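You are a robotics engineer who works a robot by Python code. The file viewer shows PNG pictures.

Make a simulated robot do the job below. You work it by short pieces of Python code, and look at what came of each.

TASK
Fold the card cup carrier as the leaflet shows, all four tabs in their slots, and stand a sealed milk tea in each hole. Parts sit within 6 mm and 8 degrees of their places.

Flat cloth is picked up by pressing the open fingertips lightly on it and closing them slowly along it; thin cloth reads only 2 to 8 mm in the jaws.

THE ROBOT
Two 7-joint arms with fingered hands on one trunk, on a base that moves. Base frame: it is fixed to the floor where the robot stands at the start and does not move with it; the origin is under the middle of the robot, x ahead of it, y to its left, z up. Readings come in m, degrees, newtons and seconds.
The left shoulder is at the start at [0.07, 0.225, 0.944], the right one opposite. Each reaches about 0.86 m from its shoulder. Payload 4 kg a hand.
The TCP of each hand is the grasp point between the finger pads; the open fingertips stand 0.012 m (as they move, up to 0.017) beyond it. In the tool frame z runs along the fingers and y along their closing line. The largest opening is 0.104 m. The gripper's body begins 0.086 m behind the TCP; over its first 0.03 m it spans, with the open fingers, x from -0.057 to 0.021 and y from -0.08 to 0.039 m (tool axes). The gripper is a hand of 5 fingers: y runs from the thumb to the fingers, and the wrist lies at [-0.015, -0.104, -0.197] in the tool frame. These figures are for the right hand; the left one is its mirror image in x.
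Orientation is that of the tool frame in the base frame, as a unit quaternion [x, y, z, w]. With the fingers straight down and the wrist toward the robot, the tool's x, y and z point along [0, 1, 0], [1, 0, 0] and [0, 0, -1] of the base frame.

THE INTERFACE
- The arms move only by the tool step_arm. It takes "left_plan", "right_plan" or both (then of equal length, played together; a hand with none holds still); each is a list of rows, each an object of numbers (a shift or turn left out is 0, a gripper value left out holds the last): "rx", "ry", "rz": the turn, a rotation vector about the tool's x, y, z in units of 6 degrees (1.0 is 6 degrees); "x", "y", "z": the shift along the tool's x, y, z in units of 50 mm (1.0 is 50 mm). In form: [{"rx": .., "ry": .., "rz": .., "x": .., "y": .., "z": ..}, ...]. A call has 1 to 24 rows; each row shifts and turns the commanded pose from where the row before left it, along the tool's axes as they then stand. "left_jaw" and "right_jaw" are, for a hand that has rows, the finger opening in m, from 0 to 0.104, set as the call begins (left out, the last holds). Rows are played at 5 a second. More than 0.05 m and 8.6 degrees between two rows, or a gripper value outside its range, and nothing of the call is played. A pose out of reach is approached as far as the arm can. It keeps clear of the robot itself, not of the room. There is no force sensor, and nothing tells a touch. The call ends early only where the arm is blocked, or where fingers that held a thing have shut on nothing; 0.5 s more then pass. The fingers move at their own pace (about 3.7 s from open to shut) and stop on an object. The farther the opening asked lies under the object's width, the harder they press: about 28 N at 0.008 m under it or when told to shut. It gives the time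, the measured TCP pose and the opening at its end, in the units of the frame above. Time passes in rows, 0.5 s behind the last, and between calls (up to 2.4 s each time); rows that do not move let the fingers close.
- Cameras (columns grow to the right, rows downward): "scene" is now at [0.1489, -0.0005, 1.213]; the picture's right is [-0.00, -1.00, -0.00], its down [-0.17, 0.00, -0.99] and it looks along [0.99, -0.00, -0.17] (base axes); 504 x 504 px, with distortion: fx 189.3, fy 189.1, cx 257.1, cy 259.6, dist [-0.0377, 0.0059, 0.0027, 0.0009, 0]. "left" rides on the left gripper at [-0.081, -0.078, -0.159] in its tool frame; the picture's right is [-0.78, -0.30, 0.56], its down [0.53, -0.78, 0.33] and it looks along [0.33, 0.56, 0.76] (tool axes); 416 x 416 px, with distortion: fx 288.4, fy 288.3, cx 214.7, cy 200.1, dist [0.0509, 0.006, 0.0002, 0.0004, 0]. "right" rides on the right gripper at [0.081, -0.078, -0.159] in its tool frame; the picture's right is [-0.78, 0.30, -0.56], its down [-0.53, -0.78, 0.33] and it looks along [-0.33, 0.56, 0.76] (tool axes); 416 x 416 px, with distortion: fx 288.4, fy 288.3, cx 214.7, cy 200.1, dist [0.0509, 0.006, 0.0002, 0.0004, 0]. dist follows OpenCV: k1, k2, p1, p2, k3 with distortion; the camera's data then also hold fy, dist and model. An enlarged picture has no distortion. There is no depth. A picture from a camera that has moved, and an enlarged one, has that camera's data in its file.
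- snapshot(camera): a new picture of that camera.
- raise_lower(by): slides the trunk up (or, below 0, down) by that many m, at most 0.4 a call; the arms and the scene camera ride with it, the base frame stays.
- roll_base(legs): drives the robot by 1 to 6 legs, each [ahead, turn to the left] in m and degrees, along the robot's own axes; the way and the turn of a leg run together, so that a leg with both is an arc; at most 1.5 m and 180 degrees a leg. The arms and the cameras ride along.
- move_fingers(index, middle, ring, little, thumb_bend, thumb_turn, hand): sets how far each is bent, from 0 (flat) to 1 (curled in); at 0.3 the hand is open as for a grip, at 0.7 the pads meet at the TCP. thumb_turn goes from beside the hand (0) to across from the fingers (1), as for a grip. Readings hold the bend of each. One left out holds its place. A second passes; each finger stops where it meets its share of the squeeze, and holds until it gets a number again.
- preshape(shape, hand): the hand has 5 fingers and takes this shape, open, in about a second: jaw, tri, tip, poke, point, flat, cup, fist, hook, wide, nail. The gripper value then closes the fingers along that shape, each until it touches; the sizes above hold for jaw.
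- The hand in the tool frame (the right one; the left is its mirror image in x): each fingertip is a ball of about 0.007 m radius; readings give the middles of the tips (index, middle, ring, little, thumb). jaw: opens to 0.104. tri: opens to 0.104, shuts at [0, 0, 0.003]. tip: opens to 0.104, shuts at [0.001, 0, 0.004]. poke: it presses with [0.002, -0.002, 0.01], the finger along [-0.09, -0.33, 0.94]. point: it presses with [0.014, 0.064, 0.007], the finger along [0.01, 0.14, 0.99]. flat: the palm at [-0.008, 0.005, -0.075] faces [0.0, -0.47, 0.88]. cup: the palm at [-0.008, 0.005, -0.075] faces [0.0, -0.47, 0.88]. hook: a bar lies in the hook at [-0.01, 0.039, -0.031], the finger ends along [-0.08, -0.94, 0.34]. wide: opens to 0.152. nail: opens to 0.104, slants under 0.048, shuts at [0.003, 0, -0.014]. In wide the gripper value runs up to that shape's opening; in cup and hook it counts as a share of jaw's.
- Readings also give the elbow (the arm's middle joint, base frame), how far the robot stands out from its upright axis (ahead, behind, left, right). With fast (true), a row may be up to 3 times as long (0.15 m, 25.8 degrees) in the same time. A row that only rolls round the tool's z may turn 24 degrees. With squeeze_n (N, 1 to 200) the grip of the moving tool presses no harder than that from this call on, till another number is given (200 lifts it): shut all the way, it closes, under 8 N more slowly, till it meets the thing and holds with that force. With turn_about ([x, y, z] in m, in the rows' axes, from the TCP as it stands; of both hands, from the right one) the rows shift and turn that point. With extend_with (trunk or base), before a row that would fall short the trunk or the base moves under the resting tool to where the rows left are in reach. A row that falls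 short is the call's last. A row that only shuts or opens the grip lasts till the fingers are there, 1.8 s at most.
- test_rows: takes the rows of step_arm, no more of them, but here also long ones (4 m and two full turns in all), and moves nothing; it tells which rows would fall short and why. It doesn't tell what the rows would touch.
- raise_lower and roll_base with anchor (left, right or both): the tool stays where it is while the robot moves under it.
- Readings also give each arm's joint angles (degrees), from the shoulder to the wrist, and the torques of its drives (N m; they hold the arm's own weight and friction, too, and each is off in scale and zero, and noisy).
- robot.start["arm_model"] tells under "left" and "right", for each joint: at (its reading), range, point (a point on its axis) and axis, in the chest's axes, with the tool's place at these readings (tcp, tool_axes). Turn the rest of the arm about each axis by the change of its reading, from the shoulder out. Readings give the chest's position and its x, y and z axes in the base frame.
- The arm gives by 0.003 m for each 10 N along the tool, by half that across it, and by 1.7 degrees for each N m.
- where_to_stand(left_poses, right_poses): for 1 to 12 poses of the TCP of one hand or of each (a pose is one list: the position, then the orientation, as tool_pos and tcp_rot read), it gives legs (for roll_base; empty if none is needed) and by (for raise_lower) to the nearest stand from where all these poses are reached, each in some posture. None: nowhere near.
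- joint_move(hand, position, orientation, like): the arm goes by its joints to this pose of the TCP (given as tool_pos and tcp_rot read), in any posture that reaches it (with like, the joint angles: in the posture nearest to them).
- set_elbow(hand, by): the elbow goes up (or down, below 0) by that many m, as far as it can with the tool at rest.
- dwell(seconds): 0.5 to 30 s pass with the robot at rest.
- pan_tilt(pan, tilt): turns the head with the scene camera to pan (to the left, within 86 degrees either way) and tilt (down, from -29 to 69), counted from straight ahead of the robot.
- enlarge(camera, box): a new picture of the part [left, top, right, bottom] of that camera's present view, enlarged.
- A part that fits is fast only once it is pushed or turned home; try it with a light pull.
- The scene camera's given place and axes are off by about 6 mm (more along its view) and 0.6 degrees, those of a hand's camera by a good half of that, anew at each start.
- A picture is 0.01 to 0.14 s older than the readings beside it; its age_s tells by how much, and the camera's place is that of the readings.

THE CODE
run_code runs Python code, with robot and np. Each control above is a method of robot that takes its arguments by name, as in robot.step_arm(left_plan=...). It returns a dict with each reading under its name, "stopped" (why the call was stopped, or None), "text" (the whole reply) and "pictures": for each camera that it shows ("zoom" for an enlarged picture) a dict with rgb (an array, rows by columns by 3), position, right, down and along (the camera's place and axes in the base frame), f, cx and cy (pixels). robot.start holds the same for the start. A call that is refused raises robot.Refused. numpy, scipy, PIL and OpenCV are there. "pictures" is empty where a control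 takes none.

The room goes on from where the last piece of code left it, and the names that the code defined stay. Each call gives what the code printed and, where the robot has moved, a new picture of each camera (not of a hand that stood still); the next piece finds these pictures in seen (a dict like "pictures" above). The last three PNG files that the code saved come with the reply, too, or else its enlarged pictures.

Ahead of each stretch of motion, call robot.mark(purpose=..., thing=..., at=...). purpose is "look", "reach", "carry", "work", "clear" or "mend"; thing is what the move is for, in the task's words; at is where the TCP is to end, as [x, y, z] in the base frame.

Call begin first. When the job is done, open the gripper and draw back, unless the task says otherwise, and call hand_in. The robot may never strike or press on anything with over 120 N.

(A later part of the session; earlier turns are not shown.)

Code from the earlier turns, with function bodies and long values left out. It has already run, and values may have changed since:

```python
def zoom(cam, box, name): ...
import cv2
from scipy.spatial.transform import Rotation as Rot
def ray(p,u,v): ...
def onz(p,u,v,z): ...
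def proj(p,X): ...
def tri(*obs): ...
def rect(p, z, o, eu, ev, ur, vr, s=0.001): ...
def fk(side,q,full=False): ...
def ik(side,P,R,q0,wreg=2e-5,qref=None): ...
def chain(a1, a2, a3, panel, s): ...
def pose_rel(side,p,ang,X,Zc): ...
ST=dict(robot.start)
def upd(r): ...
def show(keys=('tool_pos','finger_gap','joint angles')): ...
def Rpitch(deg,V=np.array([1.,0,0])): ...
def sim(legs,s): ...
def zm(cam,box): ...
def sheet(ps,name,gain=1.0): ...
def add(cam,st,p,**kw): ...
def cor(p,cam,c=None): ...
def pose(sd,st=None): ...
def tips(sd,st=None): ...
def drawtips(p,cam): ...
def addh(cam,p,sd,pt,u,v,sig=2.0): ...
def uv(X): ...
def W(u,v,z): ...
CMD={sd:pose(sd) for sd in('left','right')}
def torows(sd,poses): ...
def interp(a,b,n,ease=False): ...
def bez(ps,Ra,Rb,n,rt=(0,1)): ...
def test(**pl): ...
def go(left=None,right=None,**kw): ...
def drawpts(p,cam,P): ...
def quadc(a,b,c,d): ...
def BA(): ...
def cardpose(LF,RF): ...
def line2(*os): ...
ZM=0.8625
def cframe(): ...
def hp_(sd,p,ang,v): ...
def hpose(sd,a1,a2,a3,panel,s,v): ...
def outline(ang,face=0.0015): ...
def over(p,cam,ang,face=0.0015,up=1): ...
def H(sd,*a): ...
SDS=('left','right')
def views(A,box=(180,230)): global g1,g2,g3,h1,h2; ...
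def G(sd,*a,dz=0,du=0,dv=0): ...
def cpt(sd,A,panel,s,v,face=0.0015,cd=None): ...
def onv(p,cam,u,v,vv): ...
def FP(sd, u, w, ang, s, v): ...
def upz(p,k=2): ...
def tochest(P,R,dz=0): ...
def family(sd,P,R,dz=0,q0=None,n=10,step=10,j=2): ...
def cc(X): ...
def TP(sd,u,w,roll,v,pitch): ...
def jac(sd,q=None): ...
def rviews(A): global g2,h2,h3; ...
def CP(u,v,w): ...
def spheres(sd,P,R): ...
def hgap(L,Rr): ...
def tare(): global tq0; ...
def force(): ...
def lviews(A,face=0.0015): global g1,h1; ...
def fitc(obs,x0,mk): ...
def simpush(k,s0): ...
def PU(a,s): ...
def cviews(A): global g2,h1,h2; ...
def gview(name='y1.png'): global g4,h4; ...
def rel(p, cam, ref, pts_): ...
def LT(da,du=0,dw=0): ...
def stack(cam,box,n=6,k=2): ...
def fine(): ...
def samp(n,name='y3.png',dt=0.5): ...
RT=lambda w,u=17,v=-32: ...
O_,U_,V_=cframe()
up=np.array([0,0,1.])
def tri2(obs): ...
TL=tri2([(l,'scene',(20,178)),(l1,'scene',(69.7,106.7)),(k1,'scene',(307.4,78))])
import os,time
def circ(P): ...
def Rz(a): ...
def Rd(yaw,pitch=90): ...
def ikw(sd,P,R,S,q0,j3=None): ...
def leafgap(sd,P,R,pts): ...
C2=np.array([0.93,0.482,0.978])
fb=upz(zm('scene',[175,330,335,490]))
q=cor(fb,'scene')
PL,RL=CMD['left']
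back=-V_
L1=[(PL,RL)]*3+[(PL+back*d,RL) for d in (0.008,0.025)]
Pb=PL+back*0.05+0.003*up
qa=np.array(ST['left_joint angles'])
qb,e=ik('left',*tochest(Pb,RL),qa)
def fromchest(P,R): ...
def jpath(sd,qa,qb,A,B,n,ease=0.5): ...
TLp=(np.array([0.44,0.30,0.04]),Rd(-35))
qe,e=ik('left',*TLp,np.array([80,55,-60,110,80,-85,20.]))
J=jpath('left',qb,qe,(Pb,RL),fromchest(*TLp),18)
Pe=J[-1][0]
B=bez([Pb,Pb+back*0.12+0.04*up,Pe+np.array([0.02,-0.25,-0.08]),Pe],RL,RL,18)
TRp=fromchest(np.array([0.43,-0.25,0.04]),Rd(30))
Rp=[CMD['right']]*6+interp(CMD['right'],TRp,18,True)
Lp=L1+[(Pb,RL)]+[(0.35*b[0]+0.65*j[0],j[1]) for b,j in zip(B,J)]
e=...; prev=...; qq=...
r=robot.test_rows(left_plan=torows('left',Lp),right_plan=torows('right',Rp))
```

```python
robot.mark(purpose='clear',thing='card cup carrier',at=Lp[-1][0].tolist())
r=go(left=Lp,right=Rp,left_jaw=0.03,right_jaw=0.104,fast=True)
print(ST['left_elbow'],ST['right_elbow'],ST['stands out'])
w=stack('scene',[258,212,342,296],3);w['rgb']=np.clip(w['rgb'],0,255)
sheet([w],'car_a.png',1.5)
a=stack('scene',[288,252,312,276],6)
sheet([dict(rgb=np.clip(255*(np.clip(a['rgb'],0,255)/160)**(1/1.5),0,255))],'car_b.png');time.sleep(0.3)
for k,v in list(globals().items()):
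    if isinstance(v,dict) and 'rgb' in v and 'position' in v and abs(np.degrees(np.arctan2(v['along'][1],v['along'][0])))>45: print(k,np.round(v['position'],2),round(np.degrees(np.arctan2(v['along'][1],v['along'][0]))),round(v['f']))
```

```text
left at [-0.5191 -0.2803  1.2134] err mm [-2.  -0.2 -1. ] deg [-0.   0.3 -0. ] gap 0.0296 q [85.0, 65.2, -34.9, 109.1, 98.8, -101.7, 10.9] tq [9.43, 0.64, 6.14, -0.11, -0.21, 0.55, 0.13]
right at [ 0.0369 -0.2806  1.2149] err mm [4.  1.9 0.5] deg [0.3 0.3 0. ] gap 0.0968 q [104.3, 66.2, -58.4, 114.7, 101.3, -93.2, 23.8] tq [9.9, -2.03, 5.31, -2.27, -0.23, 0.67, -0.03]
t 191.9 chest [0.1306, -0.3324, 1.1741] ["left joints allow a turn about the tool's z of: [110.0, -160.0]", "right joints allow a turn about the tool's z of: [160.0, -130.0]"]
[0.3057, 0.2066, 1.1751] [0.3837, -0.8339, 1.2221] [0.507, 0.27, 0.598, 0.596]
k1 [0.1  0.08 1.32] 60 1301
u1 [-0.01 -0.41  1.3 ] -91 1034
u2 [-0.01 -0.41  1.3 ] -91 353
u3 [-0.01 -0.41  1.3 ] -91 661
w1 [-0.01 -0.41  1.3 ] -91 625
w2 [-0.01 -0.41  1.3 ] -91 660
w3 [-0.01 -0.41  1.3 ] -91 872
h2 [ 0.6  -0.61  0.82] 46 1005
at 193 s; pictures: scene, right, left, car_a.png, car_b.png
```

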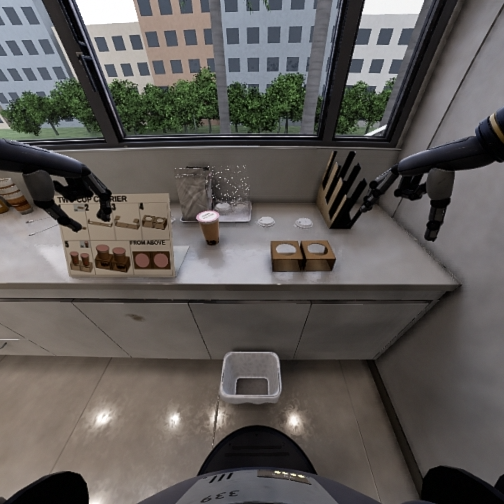

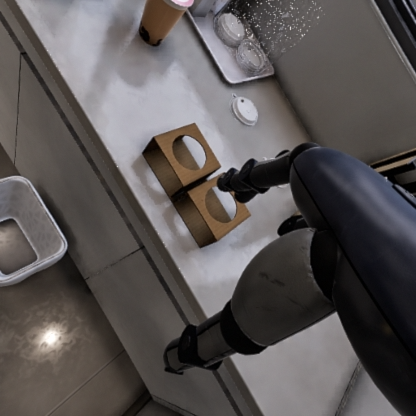

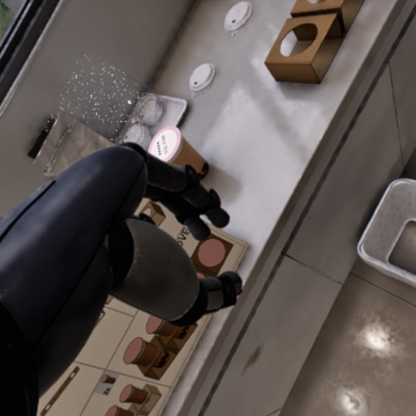

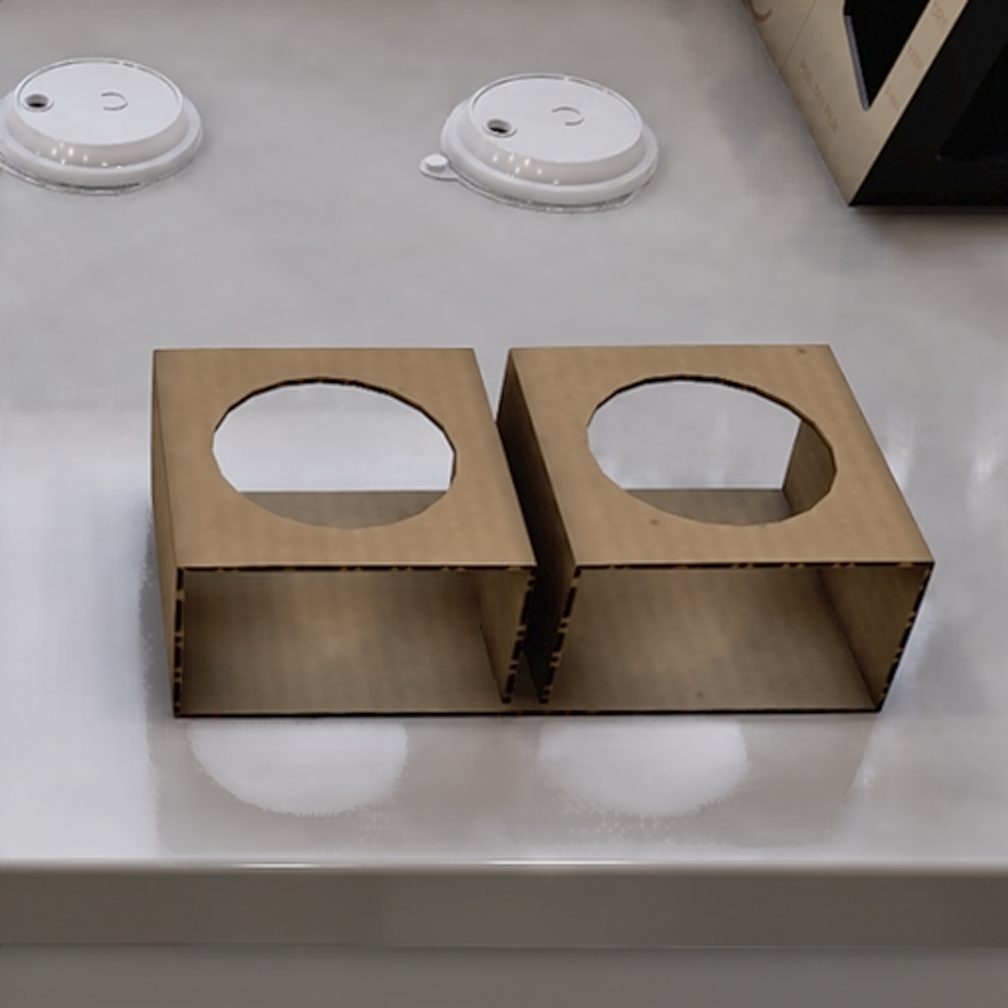

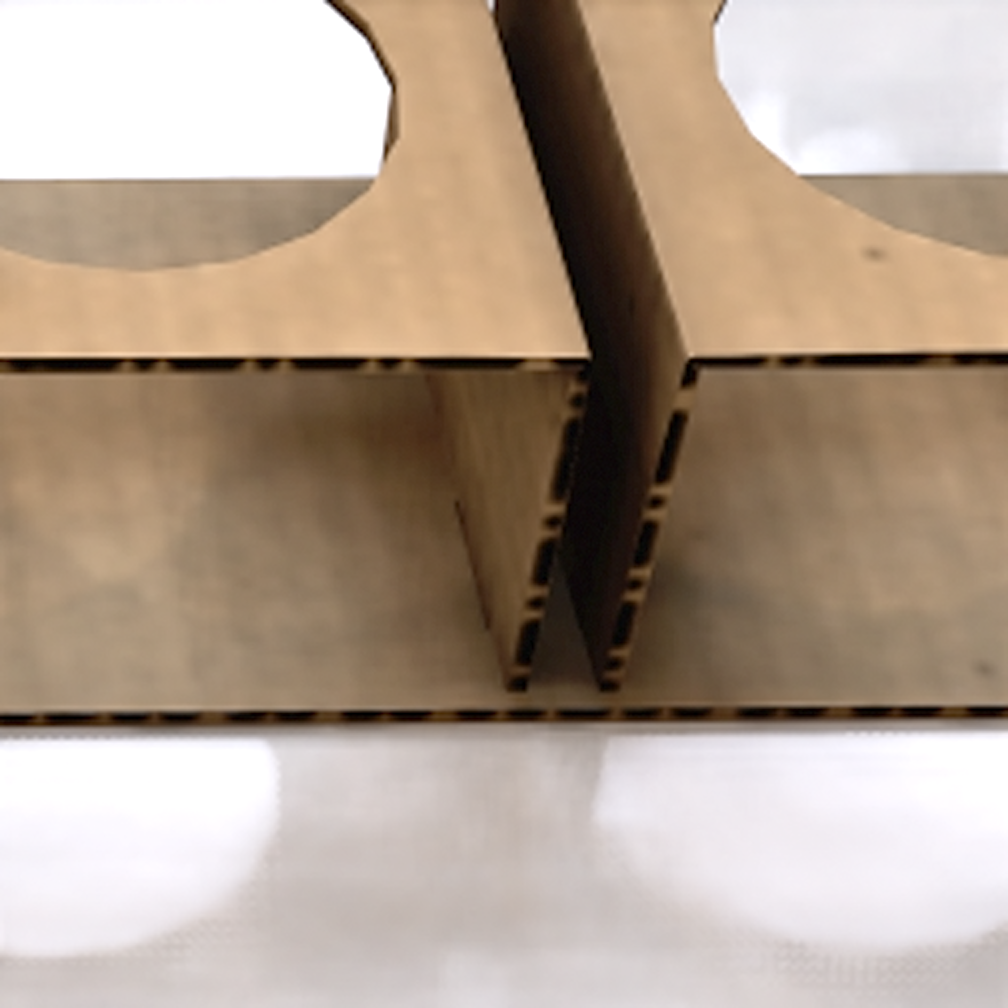

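```python
q=cor(w,'scene')
hl=circ([onz(q,*p,ZM+0.0645) for p in[(214,440),(226,412),(273,384),(325,377),(380,385),(432,412),(456,454),(449,491),(410,519),(345,528),(285,517),(234,485)]])
hr=circ([onz(q,*p,ZM+0.0645) for p in[(587,432),(598,403),(640,380),(690,374),(755,387),(810,416),(836,458),(829,493),(790,518),(735,525),(665,510),(610,478)]]);print(hl,hr)
robot.mark(purpose='look',thing='the way to the second milk tea',at=pose('left')[0].tolist())
r=upd(robot.pan_tilt(pan=86,tilt=25))
pL=robot.snapshot(camera='scene')['pictures']['scene'];sheet([upz(pL)],'left_a.png',1.4);time.sleep(0.3)
```

```text
(array([ 0.843 , -0.3912]), np.float64(0.0392), np.float64(0.7)) (array([ 0.8543, -0.5124]), np.float64(0.0393), np.float64(0.5))
at 195 s; pictures: scene, left_a.png
```

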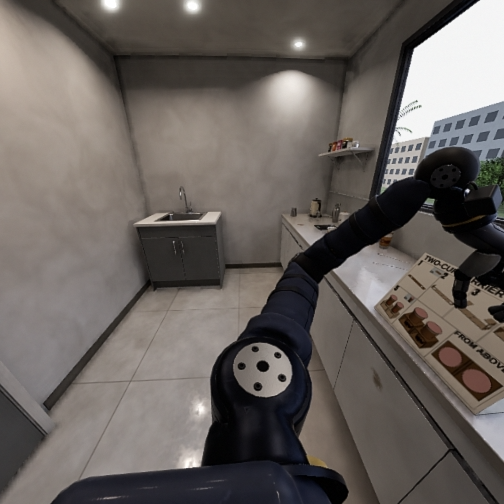

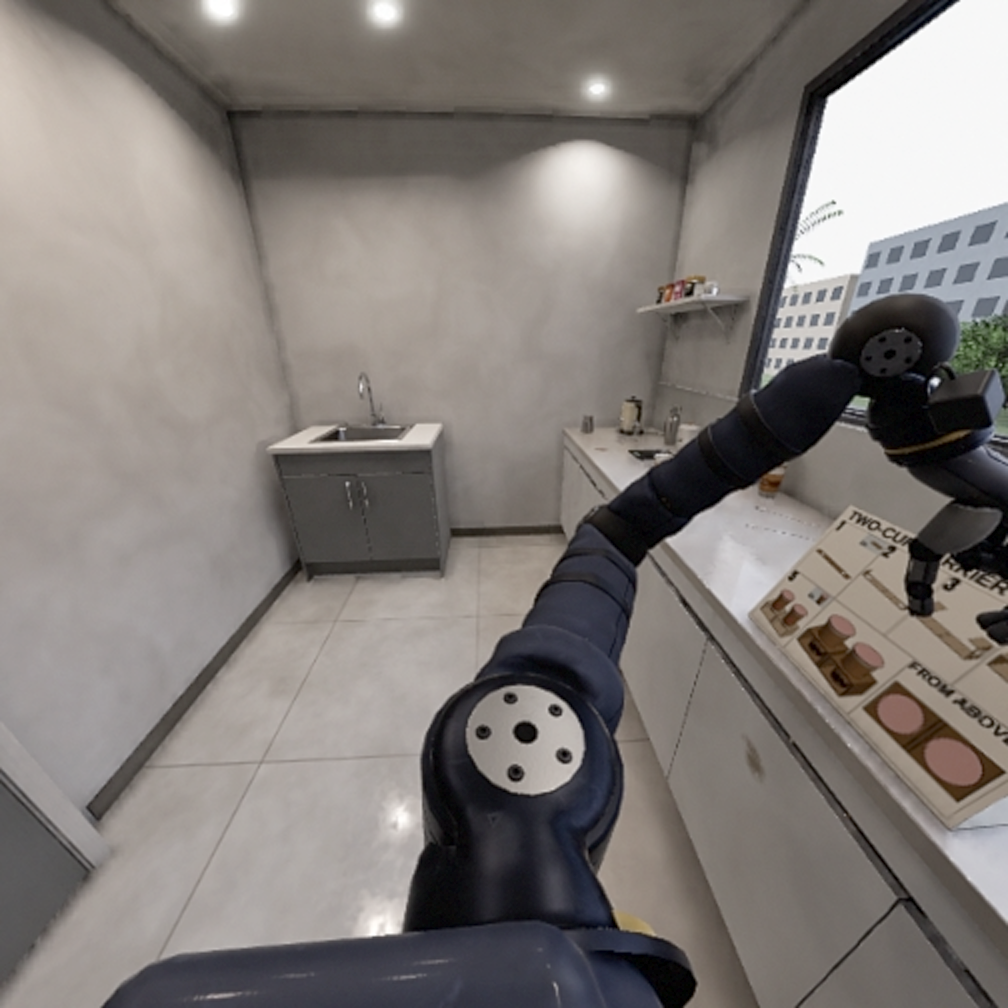

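```python
print(onz(cor(pL,'scene'),50,409,0))
robot.mark(purpose='reach',thing='the two sealed milk teas',at=[0.75,0.41,1.21])
r=upd(robot.pan_tilt(pan=0,tilt=35))
r=upd(robot.roll_base(legs=[[0,77],[0.402,0],[0.1416,-87.2]]))
print(r['stopped'],[l for l in r['text'].split('\n') if l.split(':')[0] not in robot.start],ST['robot x, y, heading'],ST['chest position'])
for sd in SDS: CMD[sd]=pose(sd);print(sd,CMD[sd][0])
```

```text
[-1.2184  0.436   0.    ]
None [] [0.2849, 0.1483, -6.1] [0.2891, 0.1451, 1.1742]
left [0.7597 0.3984 1.213 ]
right [ 0.6908 -0.1518  1.2147]
at 207 s; pictures: scene, right, left
```

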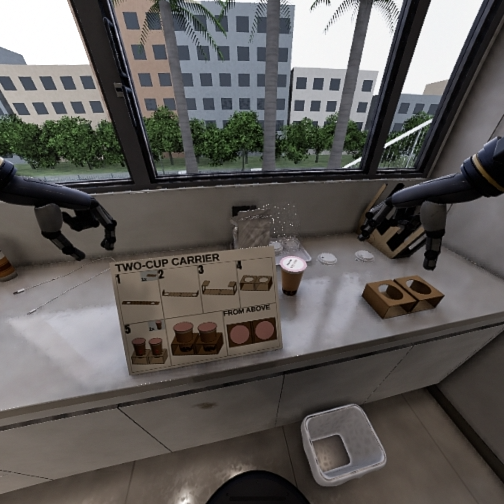

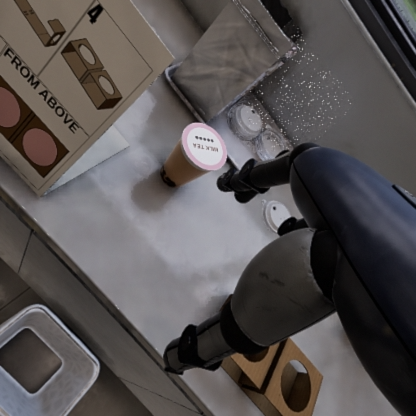

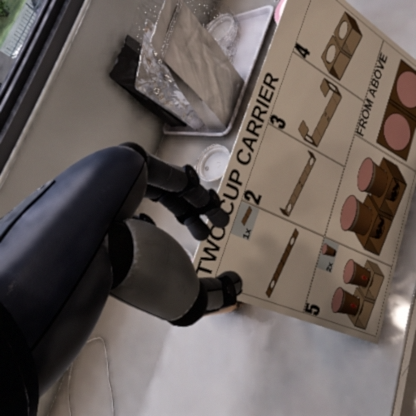

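```python
def Z(cam,cx,cy,h,n=2):
    p=stack(cam,[cx-h,cy-h,cx+h,cy+h],n);p['rgb']=np.clip(p['rgb'],0,255);return p
def show(ps,name,g=1.3):
    sheet(ps,name,g);time.sleep(0.3)
def ring(p,cam,c,z,r,col=(0,255,0),im=None):
    im=p['rgb'].astype(np.uint8).copy() if im is None else im
    t=np.linspace(0,2*np.pi,36,endpoint=False)
    for x,y in proj(cor(p,cam),np.c_[c[0]+r*np.cos(t),c[1]+r*np.sin(t),z+0*t]): cv2.circle(im,(int(round(x*16)),int(round(y*16))),28,col,-1,cv2.LINE_AA,4)
    return im
def cupov(p,cam,c,z0=0.861): return dict(p,rgb=ring(p,cam,c,z0,0.029,im=ring(p,cam,c,z0+0.134,0.047)))
c1=np.array([0.9556,-0.0638])
m1=Z('scene',292,276,25);m2=Z('right',195,155,45);m3=Z('scene',403,296,45);m4=Z('left',215,285,60)
show([cupov(m1,'scene',c1),cupov(m2,'right',c1)],'m_a.png')
show([dict(rgb=ring(m3,'scene',hl[0],ZM+0.0645,0.039,im=ring(m3,'scene',hr[0],ZM+0.0645,0.039))),cupov(m4,'left',C2)],'m_b.png')
```

```text
at 209 s; pictures: m_a.png, m_b.png
```

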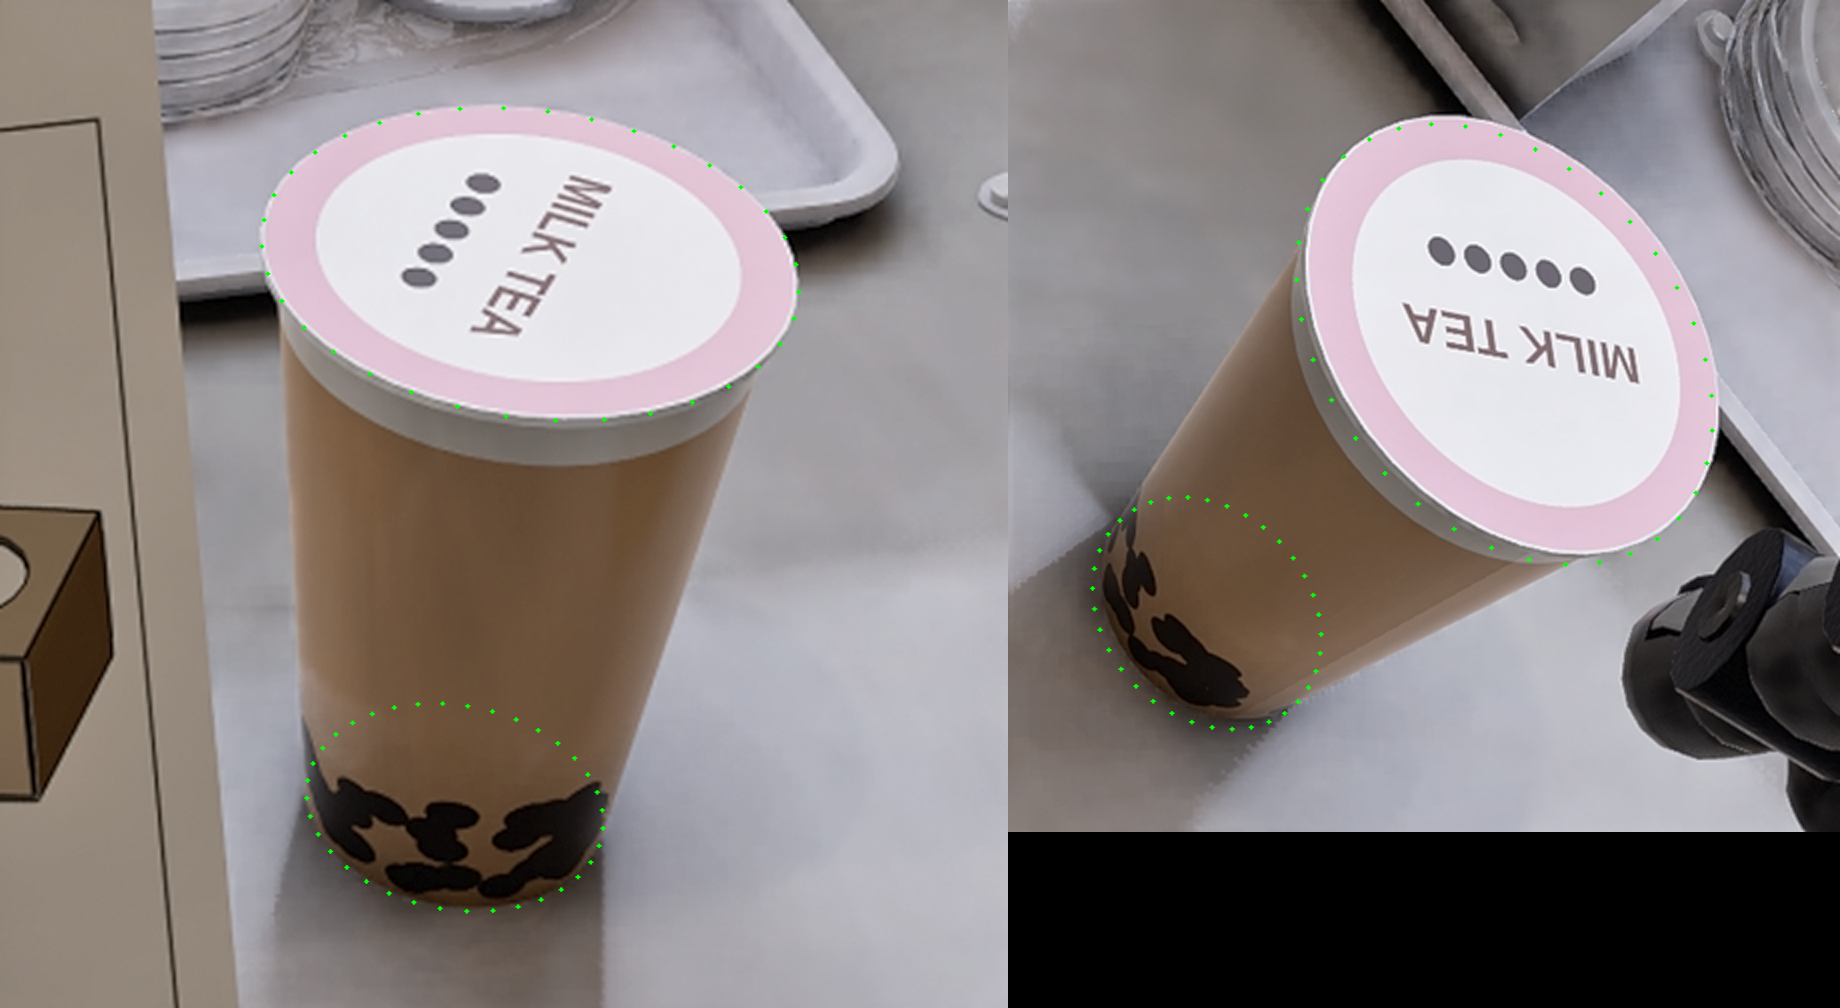

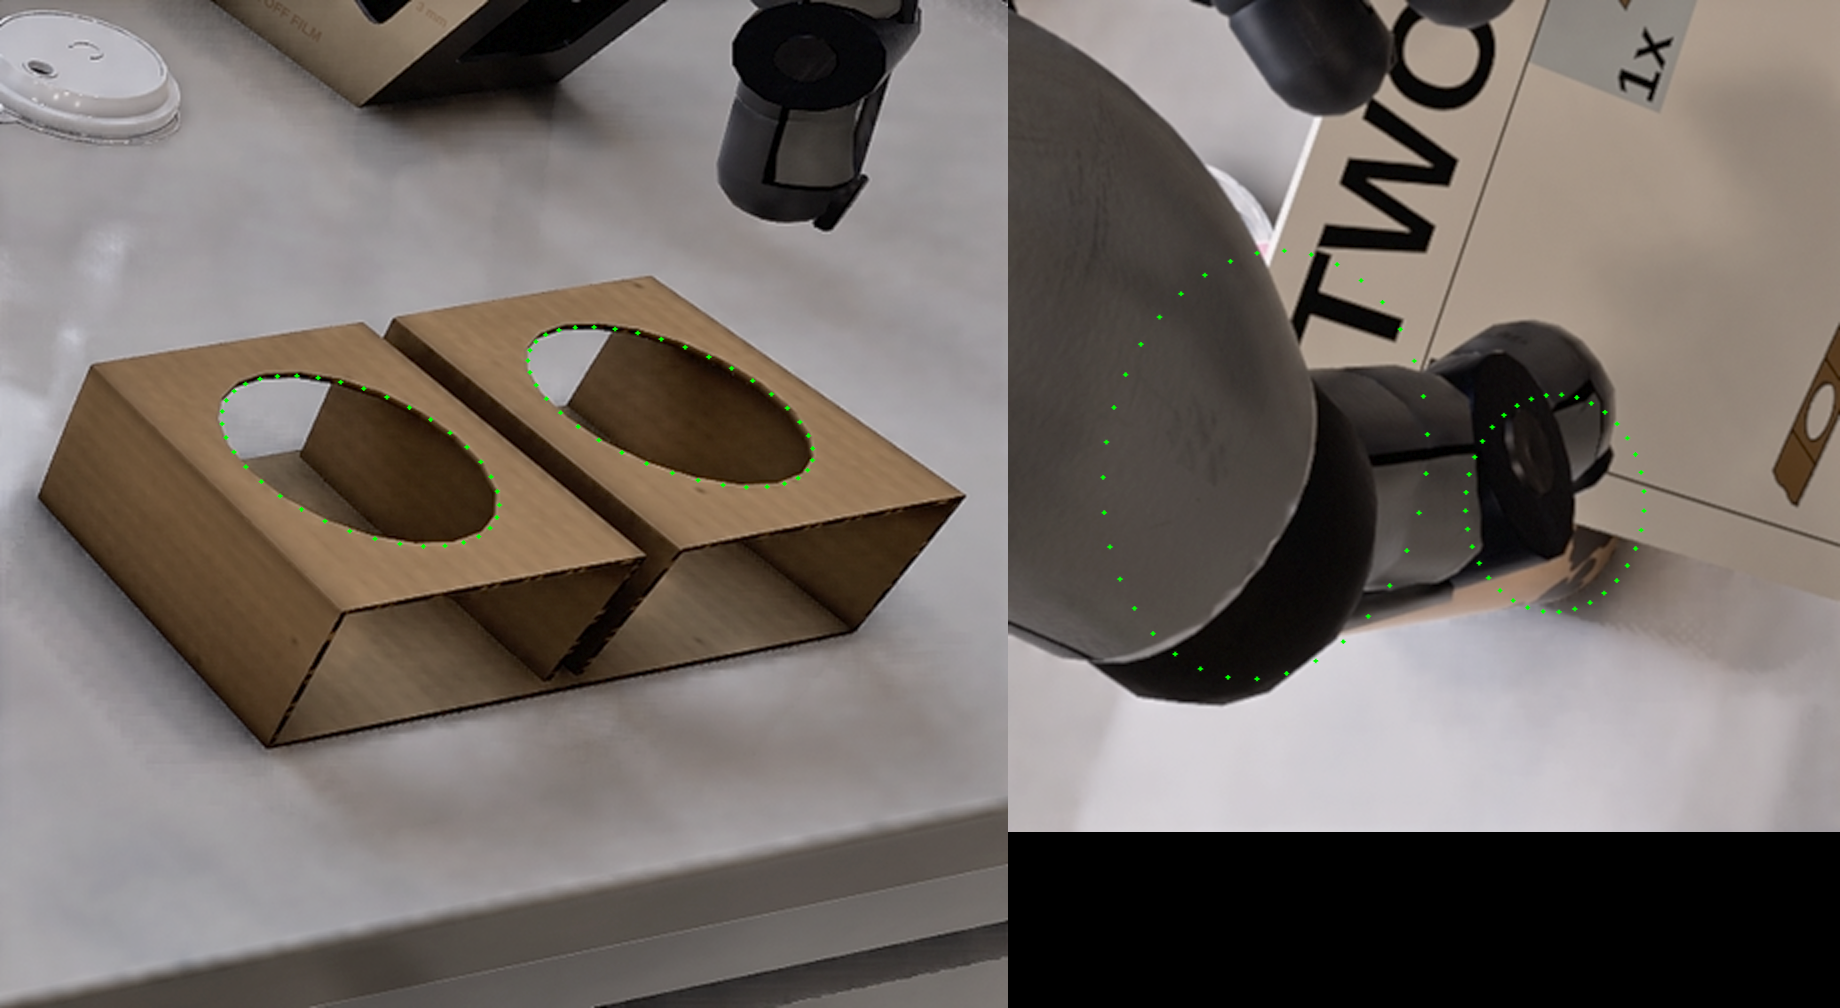

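```python
r=upd(robot.test_rows(right_plan=[dict(x=0)]));print(ST['right_fingertips'],ST['right_finger_gap'],ST['left_fingertips'])
c2=np.array([0.934,0.480])
R1=Rd(38);R2=Rd(-62)
G1=np.r_[c1,0.982];G2=np.r_[c2,0.982]
n=16
Rp=bez([CMD['right'][0],np.array([0.86,-0.15,1.19]),G1+[-0.005,-0.01,0.17],G1+[0,0,0.06]],CMD['right'][1],R1,n,(0,0.8))
Lp=bez([CMD['left'][0],np.array([0.82,0.53,1.23]),G2+[0,0.03,0.23],G2+[0,0,0.08]],CMD['left'][1],R2,n,(0,0.7))
def chk(sd,path):
    qq=np.array(ST[sd+'_joint angles']);out=[]
    for P,R in path:
        qq,e=ik(sd,*tochest(P,R),qq);pts=np.array([fromchest(p,np.eye(3))[0] for p in fk(sd,qq,True)[2]]);out.append(leafgap(sd,P,R,pts))
    print(sd,out,qq.round(),round(e,4))
chk('left',Lp+[(G2,R2)]);chk('right',Rp+[(G1,R1)])
r=robot.test_rows(left_plan=torows('left',Lp+[(G2,R2)]),right_plan=torows('right',Rp+[(G1,R1)]));print(r['text'][:400])
```

```text
[[0.009, 0.0572, 0.0036], [-0.0091, 0.0593, 0.0039], [-0.0241, -0.0068, -0.0562], [-0.0357, -0.0078, -0.0615], [-0.0002, -0.0589, 0.0016]] 0.0968 [[-0.0088, 0.0218, 0.0032], [0.0093, 0.0207, 0.0036], [0.0246, -0.0067, -0.0558], [0.0358, -0.0083, -0.0622], [0.0004, -0.0228, 0.0035]]
left [(88, 9), (87, 9), (87, 9), (86, 9), (86, 9), (86, 9), (88, 9), (90, 9), (92, 9), (90, 8), (87, 8), (86, 8), (85, 7), (83, 5), (80, 5), (78, 5), (51, 0)] [ 63.  54. -40.  66.  93. -85. -52.] 0.0
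right [(187, 9), (177, 9), (165, 9), (153, 9), (140, 9), (129, 9), (121, 9), (115, 9), (113, 9), (114, 9), (115, 8), (112, 8), (110, 5), (106, 5), (105, 5), (99, 0), (67, 0)] [ 81.  31. -72.  69.  84. -63. -10.] 0.0
every row is in reach
left fingertips at the last pose, as now bent (base frame): [[0.936, 0.455, 0.979], [0.952, 0.464, 0.979], [0.953, 0.497, 1.038], [0.962, 0.503, 1.045], [0.923, 0.499, 0.98]]
right fingertips at the last pose, as now bent (base frame): [[0.995, -0.023, 0.978], [1.007, -0.036, 0.978], [0.965, -0.088, 1.038], [0.971, -0.098, 1.044], [0.909, -0.101, 0.981]]
at 212 s; pictures: scene
```

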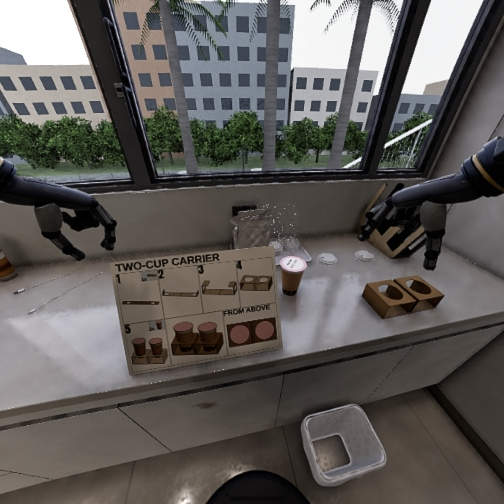

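```python
hs=Z('scene',410,220,62);hh=Z('right',270,260,125)
def grid(p,cam,sd,x=0):
    P,R=pose(sd);im=np.clip(255*(p['rgb']/255)**(1/1.8),0,255).astype(np.uint8);q=cor(p,cam)
    for y in np.arange(-0.08,0.081,0.02):
        a=proj(q,np.array([P+R@[x,y,0.02],P+R@[x,y,-0.1]]));cv2.line(im,tuple(a[0].astype(int)),tuple(a[1].astype(int)),(255,0,0) if abs(y)<1e-6 else (0,255,0),1,cv2.LINE_AA)
    for z in np.arange(-0.1,0.021,0.02):
        a=proj(q,np.array([P+R@[x,-0.08,z],P+R@[x,0.08,z]]));cv2.line(im,tuple(a[0].astype(int)),tuple(a[1].astype(int)),(255,0,0) if abs(z)<1e-6 else (0,255,0),1,cv2.LINE_AA)
    return dict(rgb=im)
show([grid(hs,'scene','right'),grid(hh,'right','right')],'hand_a.png',1)
```

```text
at 214 s; pictures: hand_a.png
```

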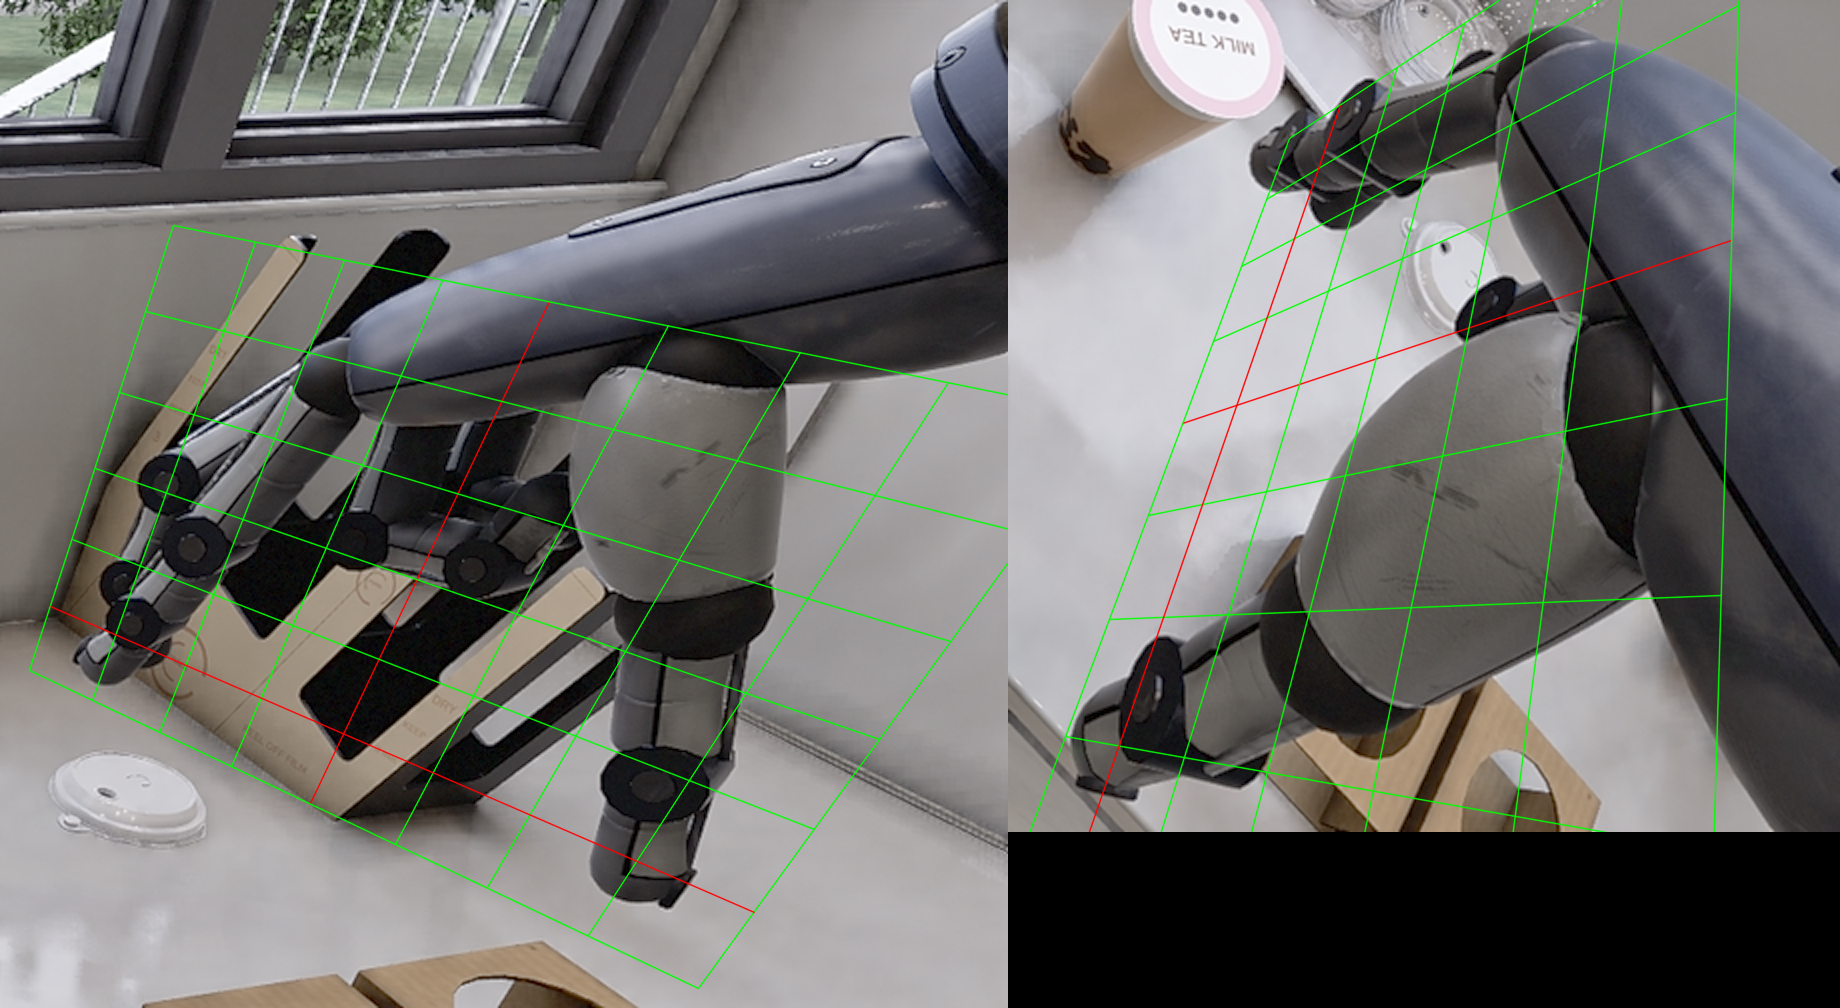

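```python
P_,R_=pose('right')
def onx(p,cam,px,x):
    o,d=ray(cor(p,cam),*px);o=R_.T@(o-P_);d=R_.T@d;return o+d*(x-o[0])/d[0]
for nm,a,b in [('th tip',(642,865),(115,735)),('th ip',(660,785),(185,712)),('th mcp',(693,612),(335,640)),('th cmc',(695,385),(590,440)),('thenar',(678,490),(445,520)),('ix tip',(105,657),(268,160)),('ix dip',(135,620),(295,150)),('ix pip',(196,545),(345,125)),('ix mcp',(332,378),(530,80))]:
    X,e=tri2([(hs,'scene',a),(hh,'right',b)]);print(nm,(R_.T@(X-P_)*1000).round(),e,(onx(hs,'scene',a,0 if nm[0]=='t' else 0.011)*1000).round())
for nm,a in [('in tip',(590,862)),('in ip',(602,780)),('in prox',(612,690)),('in mcp',(615,615)),('in then',(585,570)),('in then2',(570,490)),('palm',(480,420)),('palm2',(400,424))]: print(nm,(onx(hs,'scene',a,0.0)*1000).round())
for nm,a in [('ring pip',(355,538)),('ring dip',(477,567)),('ring low',(355,567)),('ring low2',(477,596))]: print(nm,(onx(hs,'scene',a,-0.022)*1000).round())
```

```text
th tip [ -1. -60.   1.] [1.3, 1.3] [  0. -61.   0.]
th ip [ -1. -55. -16.] [1.2, 1.2] [  0. -56. -17.]
th mcp [  3. -46. -53.] [0.9, 0.9] [  0. -46. -51.]
th cmc [ 11. -31. -94.] [1.0, 1.0] [  0. -28. -91.]
thenar [ 10. -36. -75.] [0.8, 0.8] [  0. -34. -72.]
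ix tip [10. 56.  2.] [0.4, 0.4] [11. 55.  1.]
ix dip [ 11.  51. -11.] [0.4, 0.4] [ 11.  51. -11.]
ix pip [ 15.  41. -36.] [0.2, 0.2] [ 11.  43. -35.]
ix mcp [ 14.  27. -80.] [0.1, 0.1] [ 11.  28. -79.]
in tip [  0. -53.   4.]
in ip [  0. -48. -13.]
in prox [  0. -41. -32.]
in mcp [  0. -35. -46.]
in then [  0. -27. -53.]
in then2 [  0. -18. -67.]
palm [  0.   2. -75.]
palm2 [  0.  16. -71.]
ring pip [-22.  24. -36.]
ring dip [-22.  -2. -39.]
ring low [-22.  21. -30.]
ring low2 [-22.  -5. -33.]
at 214 s; pictures: none, as the robot has not moved
```

```python
print(ST['right_bend'],ST['left_bend'])
G1=np.r_[c1,0.987]+R1@np.array([0.005,0,0]);G2=np.r_[c2,0.987]+R2@np.array([-0.005,0,0])
robot.mark(purpose='reach',thing='the two sealed milk teas',at=G1.tolist())
for sd in ('right','left'):
    r=upd(robot.move_fingers(index=0.22,middle=0.22,ring=0.22,thumb_bend=0.22,hand=sd));print(sd,r['stopped'],ST[sd+'_bend'],ST[sd+'_fingertips'],ST[sd+'_finger_gap'],ST[sd+'_shape'])
n=15
Rp=bez([CMD['right'][0],np.array([0.86,-0.15,1.19]),G1+[-0.005,-0.01,0.17],G1+[0,0,0.045]],CMD['right'][1],R1,n,(0,0.8))
Lp=bez([CMD['left'][0],np.array([0.82,0.53,1.23]),G2+[0,0.03,0.23],G2+[0,0,0.075]],CMD['left'][1],R2,n,(0,0.7))
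r=go(left=Lp,right=Rp,squeeze_n=20)
for sd in SDS: print(sd,ST[sd+'_bend'],ST[sd+'_fingertips'],ST[sd+'_finger_gap'])
```

```text
[0.31, 0.3, 0.95, 0.96, 0.35, 0.97] [0.58, 0.59, 0.95, 0.96, 0.58, 1.0]
right None [0.23, 0.22, 0.83, 0.96, 0.11, 0.97] [[0.0068, 0.0687, -0.0022], [-0.0111, 0.073, 0.002], [-0.0273, -0.0022, -0.0356], [-0.0357, -0.0078, -0.0615], [-0.0011, -0.0661, -0.0012]] 0.12 fingers
left None [0.29, 0.28, 0.83, 0.96, 0.23, 0.98] [[-0.007, 0.0623, 0.0011], [0.011, 0.0607, 0.0058], [0.0262, -0.0012, -0.0332], [0.0358, -0.0083, -0.0622], [0.0074, -0.0646, -0.0008]] 0.1125 fingers
left at [-0.9605  0.1409  1.0626] err mm [-0.   0.3  0.6] deg [ 0.  -0.1 -0. ] gap 0.1195 q [72.7, 53.0, -39.8, 65.4, 92.4, -93.0, -46.6] tq [14.11, 3.3, 6.76, 3.89, 0.45, 0.35, 0.07]
right at [-0.4216  0.1249  1.0314] err mm [ 1.1  0.8 -0.6] deg [ 0.1 -0.1 -0. ] gap 0.1204 q [85.0, 31.0, -70.4, 69.2, 84.9, -67.7, -8.5] tq [19.09, 0.45, 6.98, 1.74, 0.19, 0.74, -0.01]
t 221.6 chest [0.2889, 0.1463, 1.1741] ["left joints allow a turn about the tool's z of: [40.0, -200.0]", "right joints allow a turn about the tool's z of: [140.0, -50.0]"]
left [0.22, 0.22, 0.35, 0.96, 0.19, 0.99] [[-0.0068, 0.0696, -0.0019], [0.0113, 0.072, 0.0008], [0.0278, 0.0547, -0.0032], [0.0358, -0.0083, -0.0622], [0.0074, -0.0646, -0.0008]] 0.1195
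right [0.22, 0.22, 0.26, 0.96, 0.03, 0.97] [[0.007, 0.0698, -0.0014], [-0.0111, 0.073, 0.002], [-0.0276, 0.0647, -0.0034], [-0.0357, -0.0078, -0.0615], [-0.0011, -0.0661, -0.0012]] 0.1204
at 222 s; pictures: scene, right, left
```

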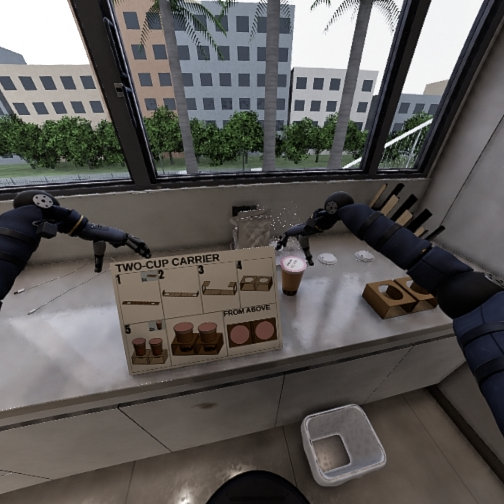

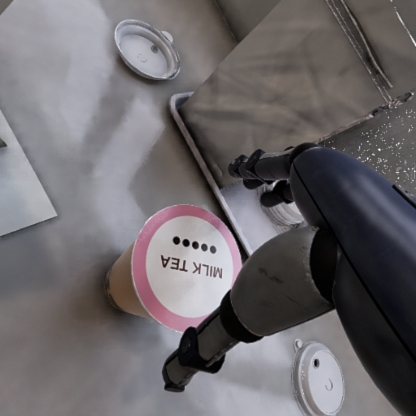

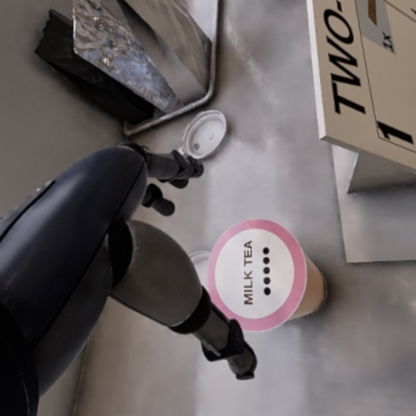

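```python
def pinkpts(p):
    im=p['rgb'].astype(np.float32);m=((im[...,0]-im[...,1]>22)&(im[...,2]-im[...,1]>8)&(im[...,0]>90)).astype(np.uint8)
    m=cv2.morphologyEx(m,cv2.MORPH_OPEN,np.ones((3,3),np.uint8))
    return cv2.convexHull(np.argwhere(m)[:,::-1].astype(np.int32))[:,0]
def rimfit(p,cam,zs=(0.995,)):
    q=cor(p,cam);h=pinkpts(p)
    for z in zs:
        P=np.array([onz(q,*x,z) for x in h]);c=circ(P)
        for it in range(3):
            d=np.abs(np.linalg.norm(P[:,:2]-c[0],axis=1)-c[1]);P=P[d<max(0.0005,np.percentile(d,85))];c=circ(P)
        print(cam,z,c,len(P))
    return c
n1=Z('right',175,270,85);n2=Z('left',262,275,85);n3=Z('scene',295,255,40)
rimfit(m1,'scene');rimfit(n1,'right',(0.992,0.995,0.998));rimfit(n2,'left',(0.992,0.995,0.998))
show([cupov(n1,'right',c1),cupov(n2,'left',c2)],'n_a.png');show([cupov(n3,'scene',c1)],'n_b.png')
print(onz(cor(seen['left'],'left'),321,139,1.125),TL[0],onz(cor(seen['left'],'left'),200,255,0.87))
print(ST['left_fingertips'],ST['right_fingertips'])
```

```text
scene 0.995 (array([ 0.9565, -0.0639]), np.float64(0.0462), np.float64(0.1)) 90
right 0.992 (array([ 0.9607, -0.0639]), np.float64(0.0472), np.float64(0.2)) 69
right 0.995 (array([ 0.9589, -0.0636]), np.float64(0.0464), np.float64(0.2)) 69
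right 0.998 (array([ 0.9571, -0.0633]), np.float64(0.0457), np.float64(0.2)) 69
left 0.992 (array([0.9369, 0.4816]), np.float64(0.0469), np.float64(0.2)) 98
left 0.995 (array([0.9353, 0.482 ]), np.float64(0.0463), np.float64(0.2)) 98
left 0.998 (array([0.9338, 0.4824]), np.float64(0.0457), np.float64(0.2)) 98
[0.8426 0.45   1.125 ] [0.8414 0.449  1.125 ] [1.0878 0.4454 0.87  ]
[[-0.0068, 0.0696, -0.0019], [0.0113, 0.072, 0.0008], [0.0278, 0.0547, -0.0032], [0.0358, -0.0083, -0.0622], [0.0074, -0.0646, -0.0008]] [[0.007, 0.0698, -0.0014], [-0.0111, 0.073, 0.002], [-0.0276, 0.0647, -0.0034], [-0.0357, -0.0078, -0.0615], [-0.0011, -0.0661, -0.0012]]
at 222 s; pictures: n_a.png, n_b.png
```

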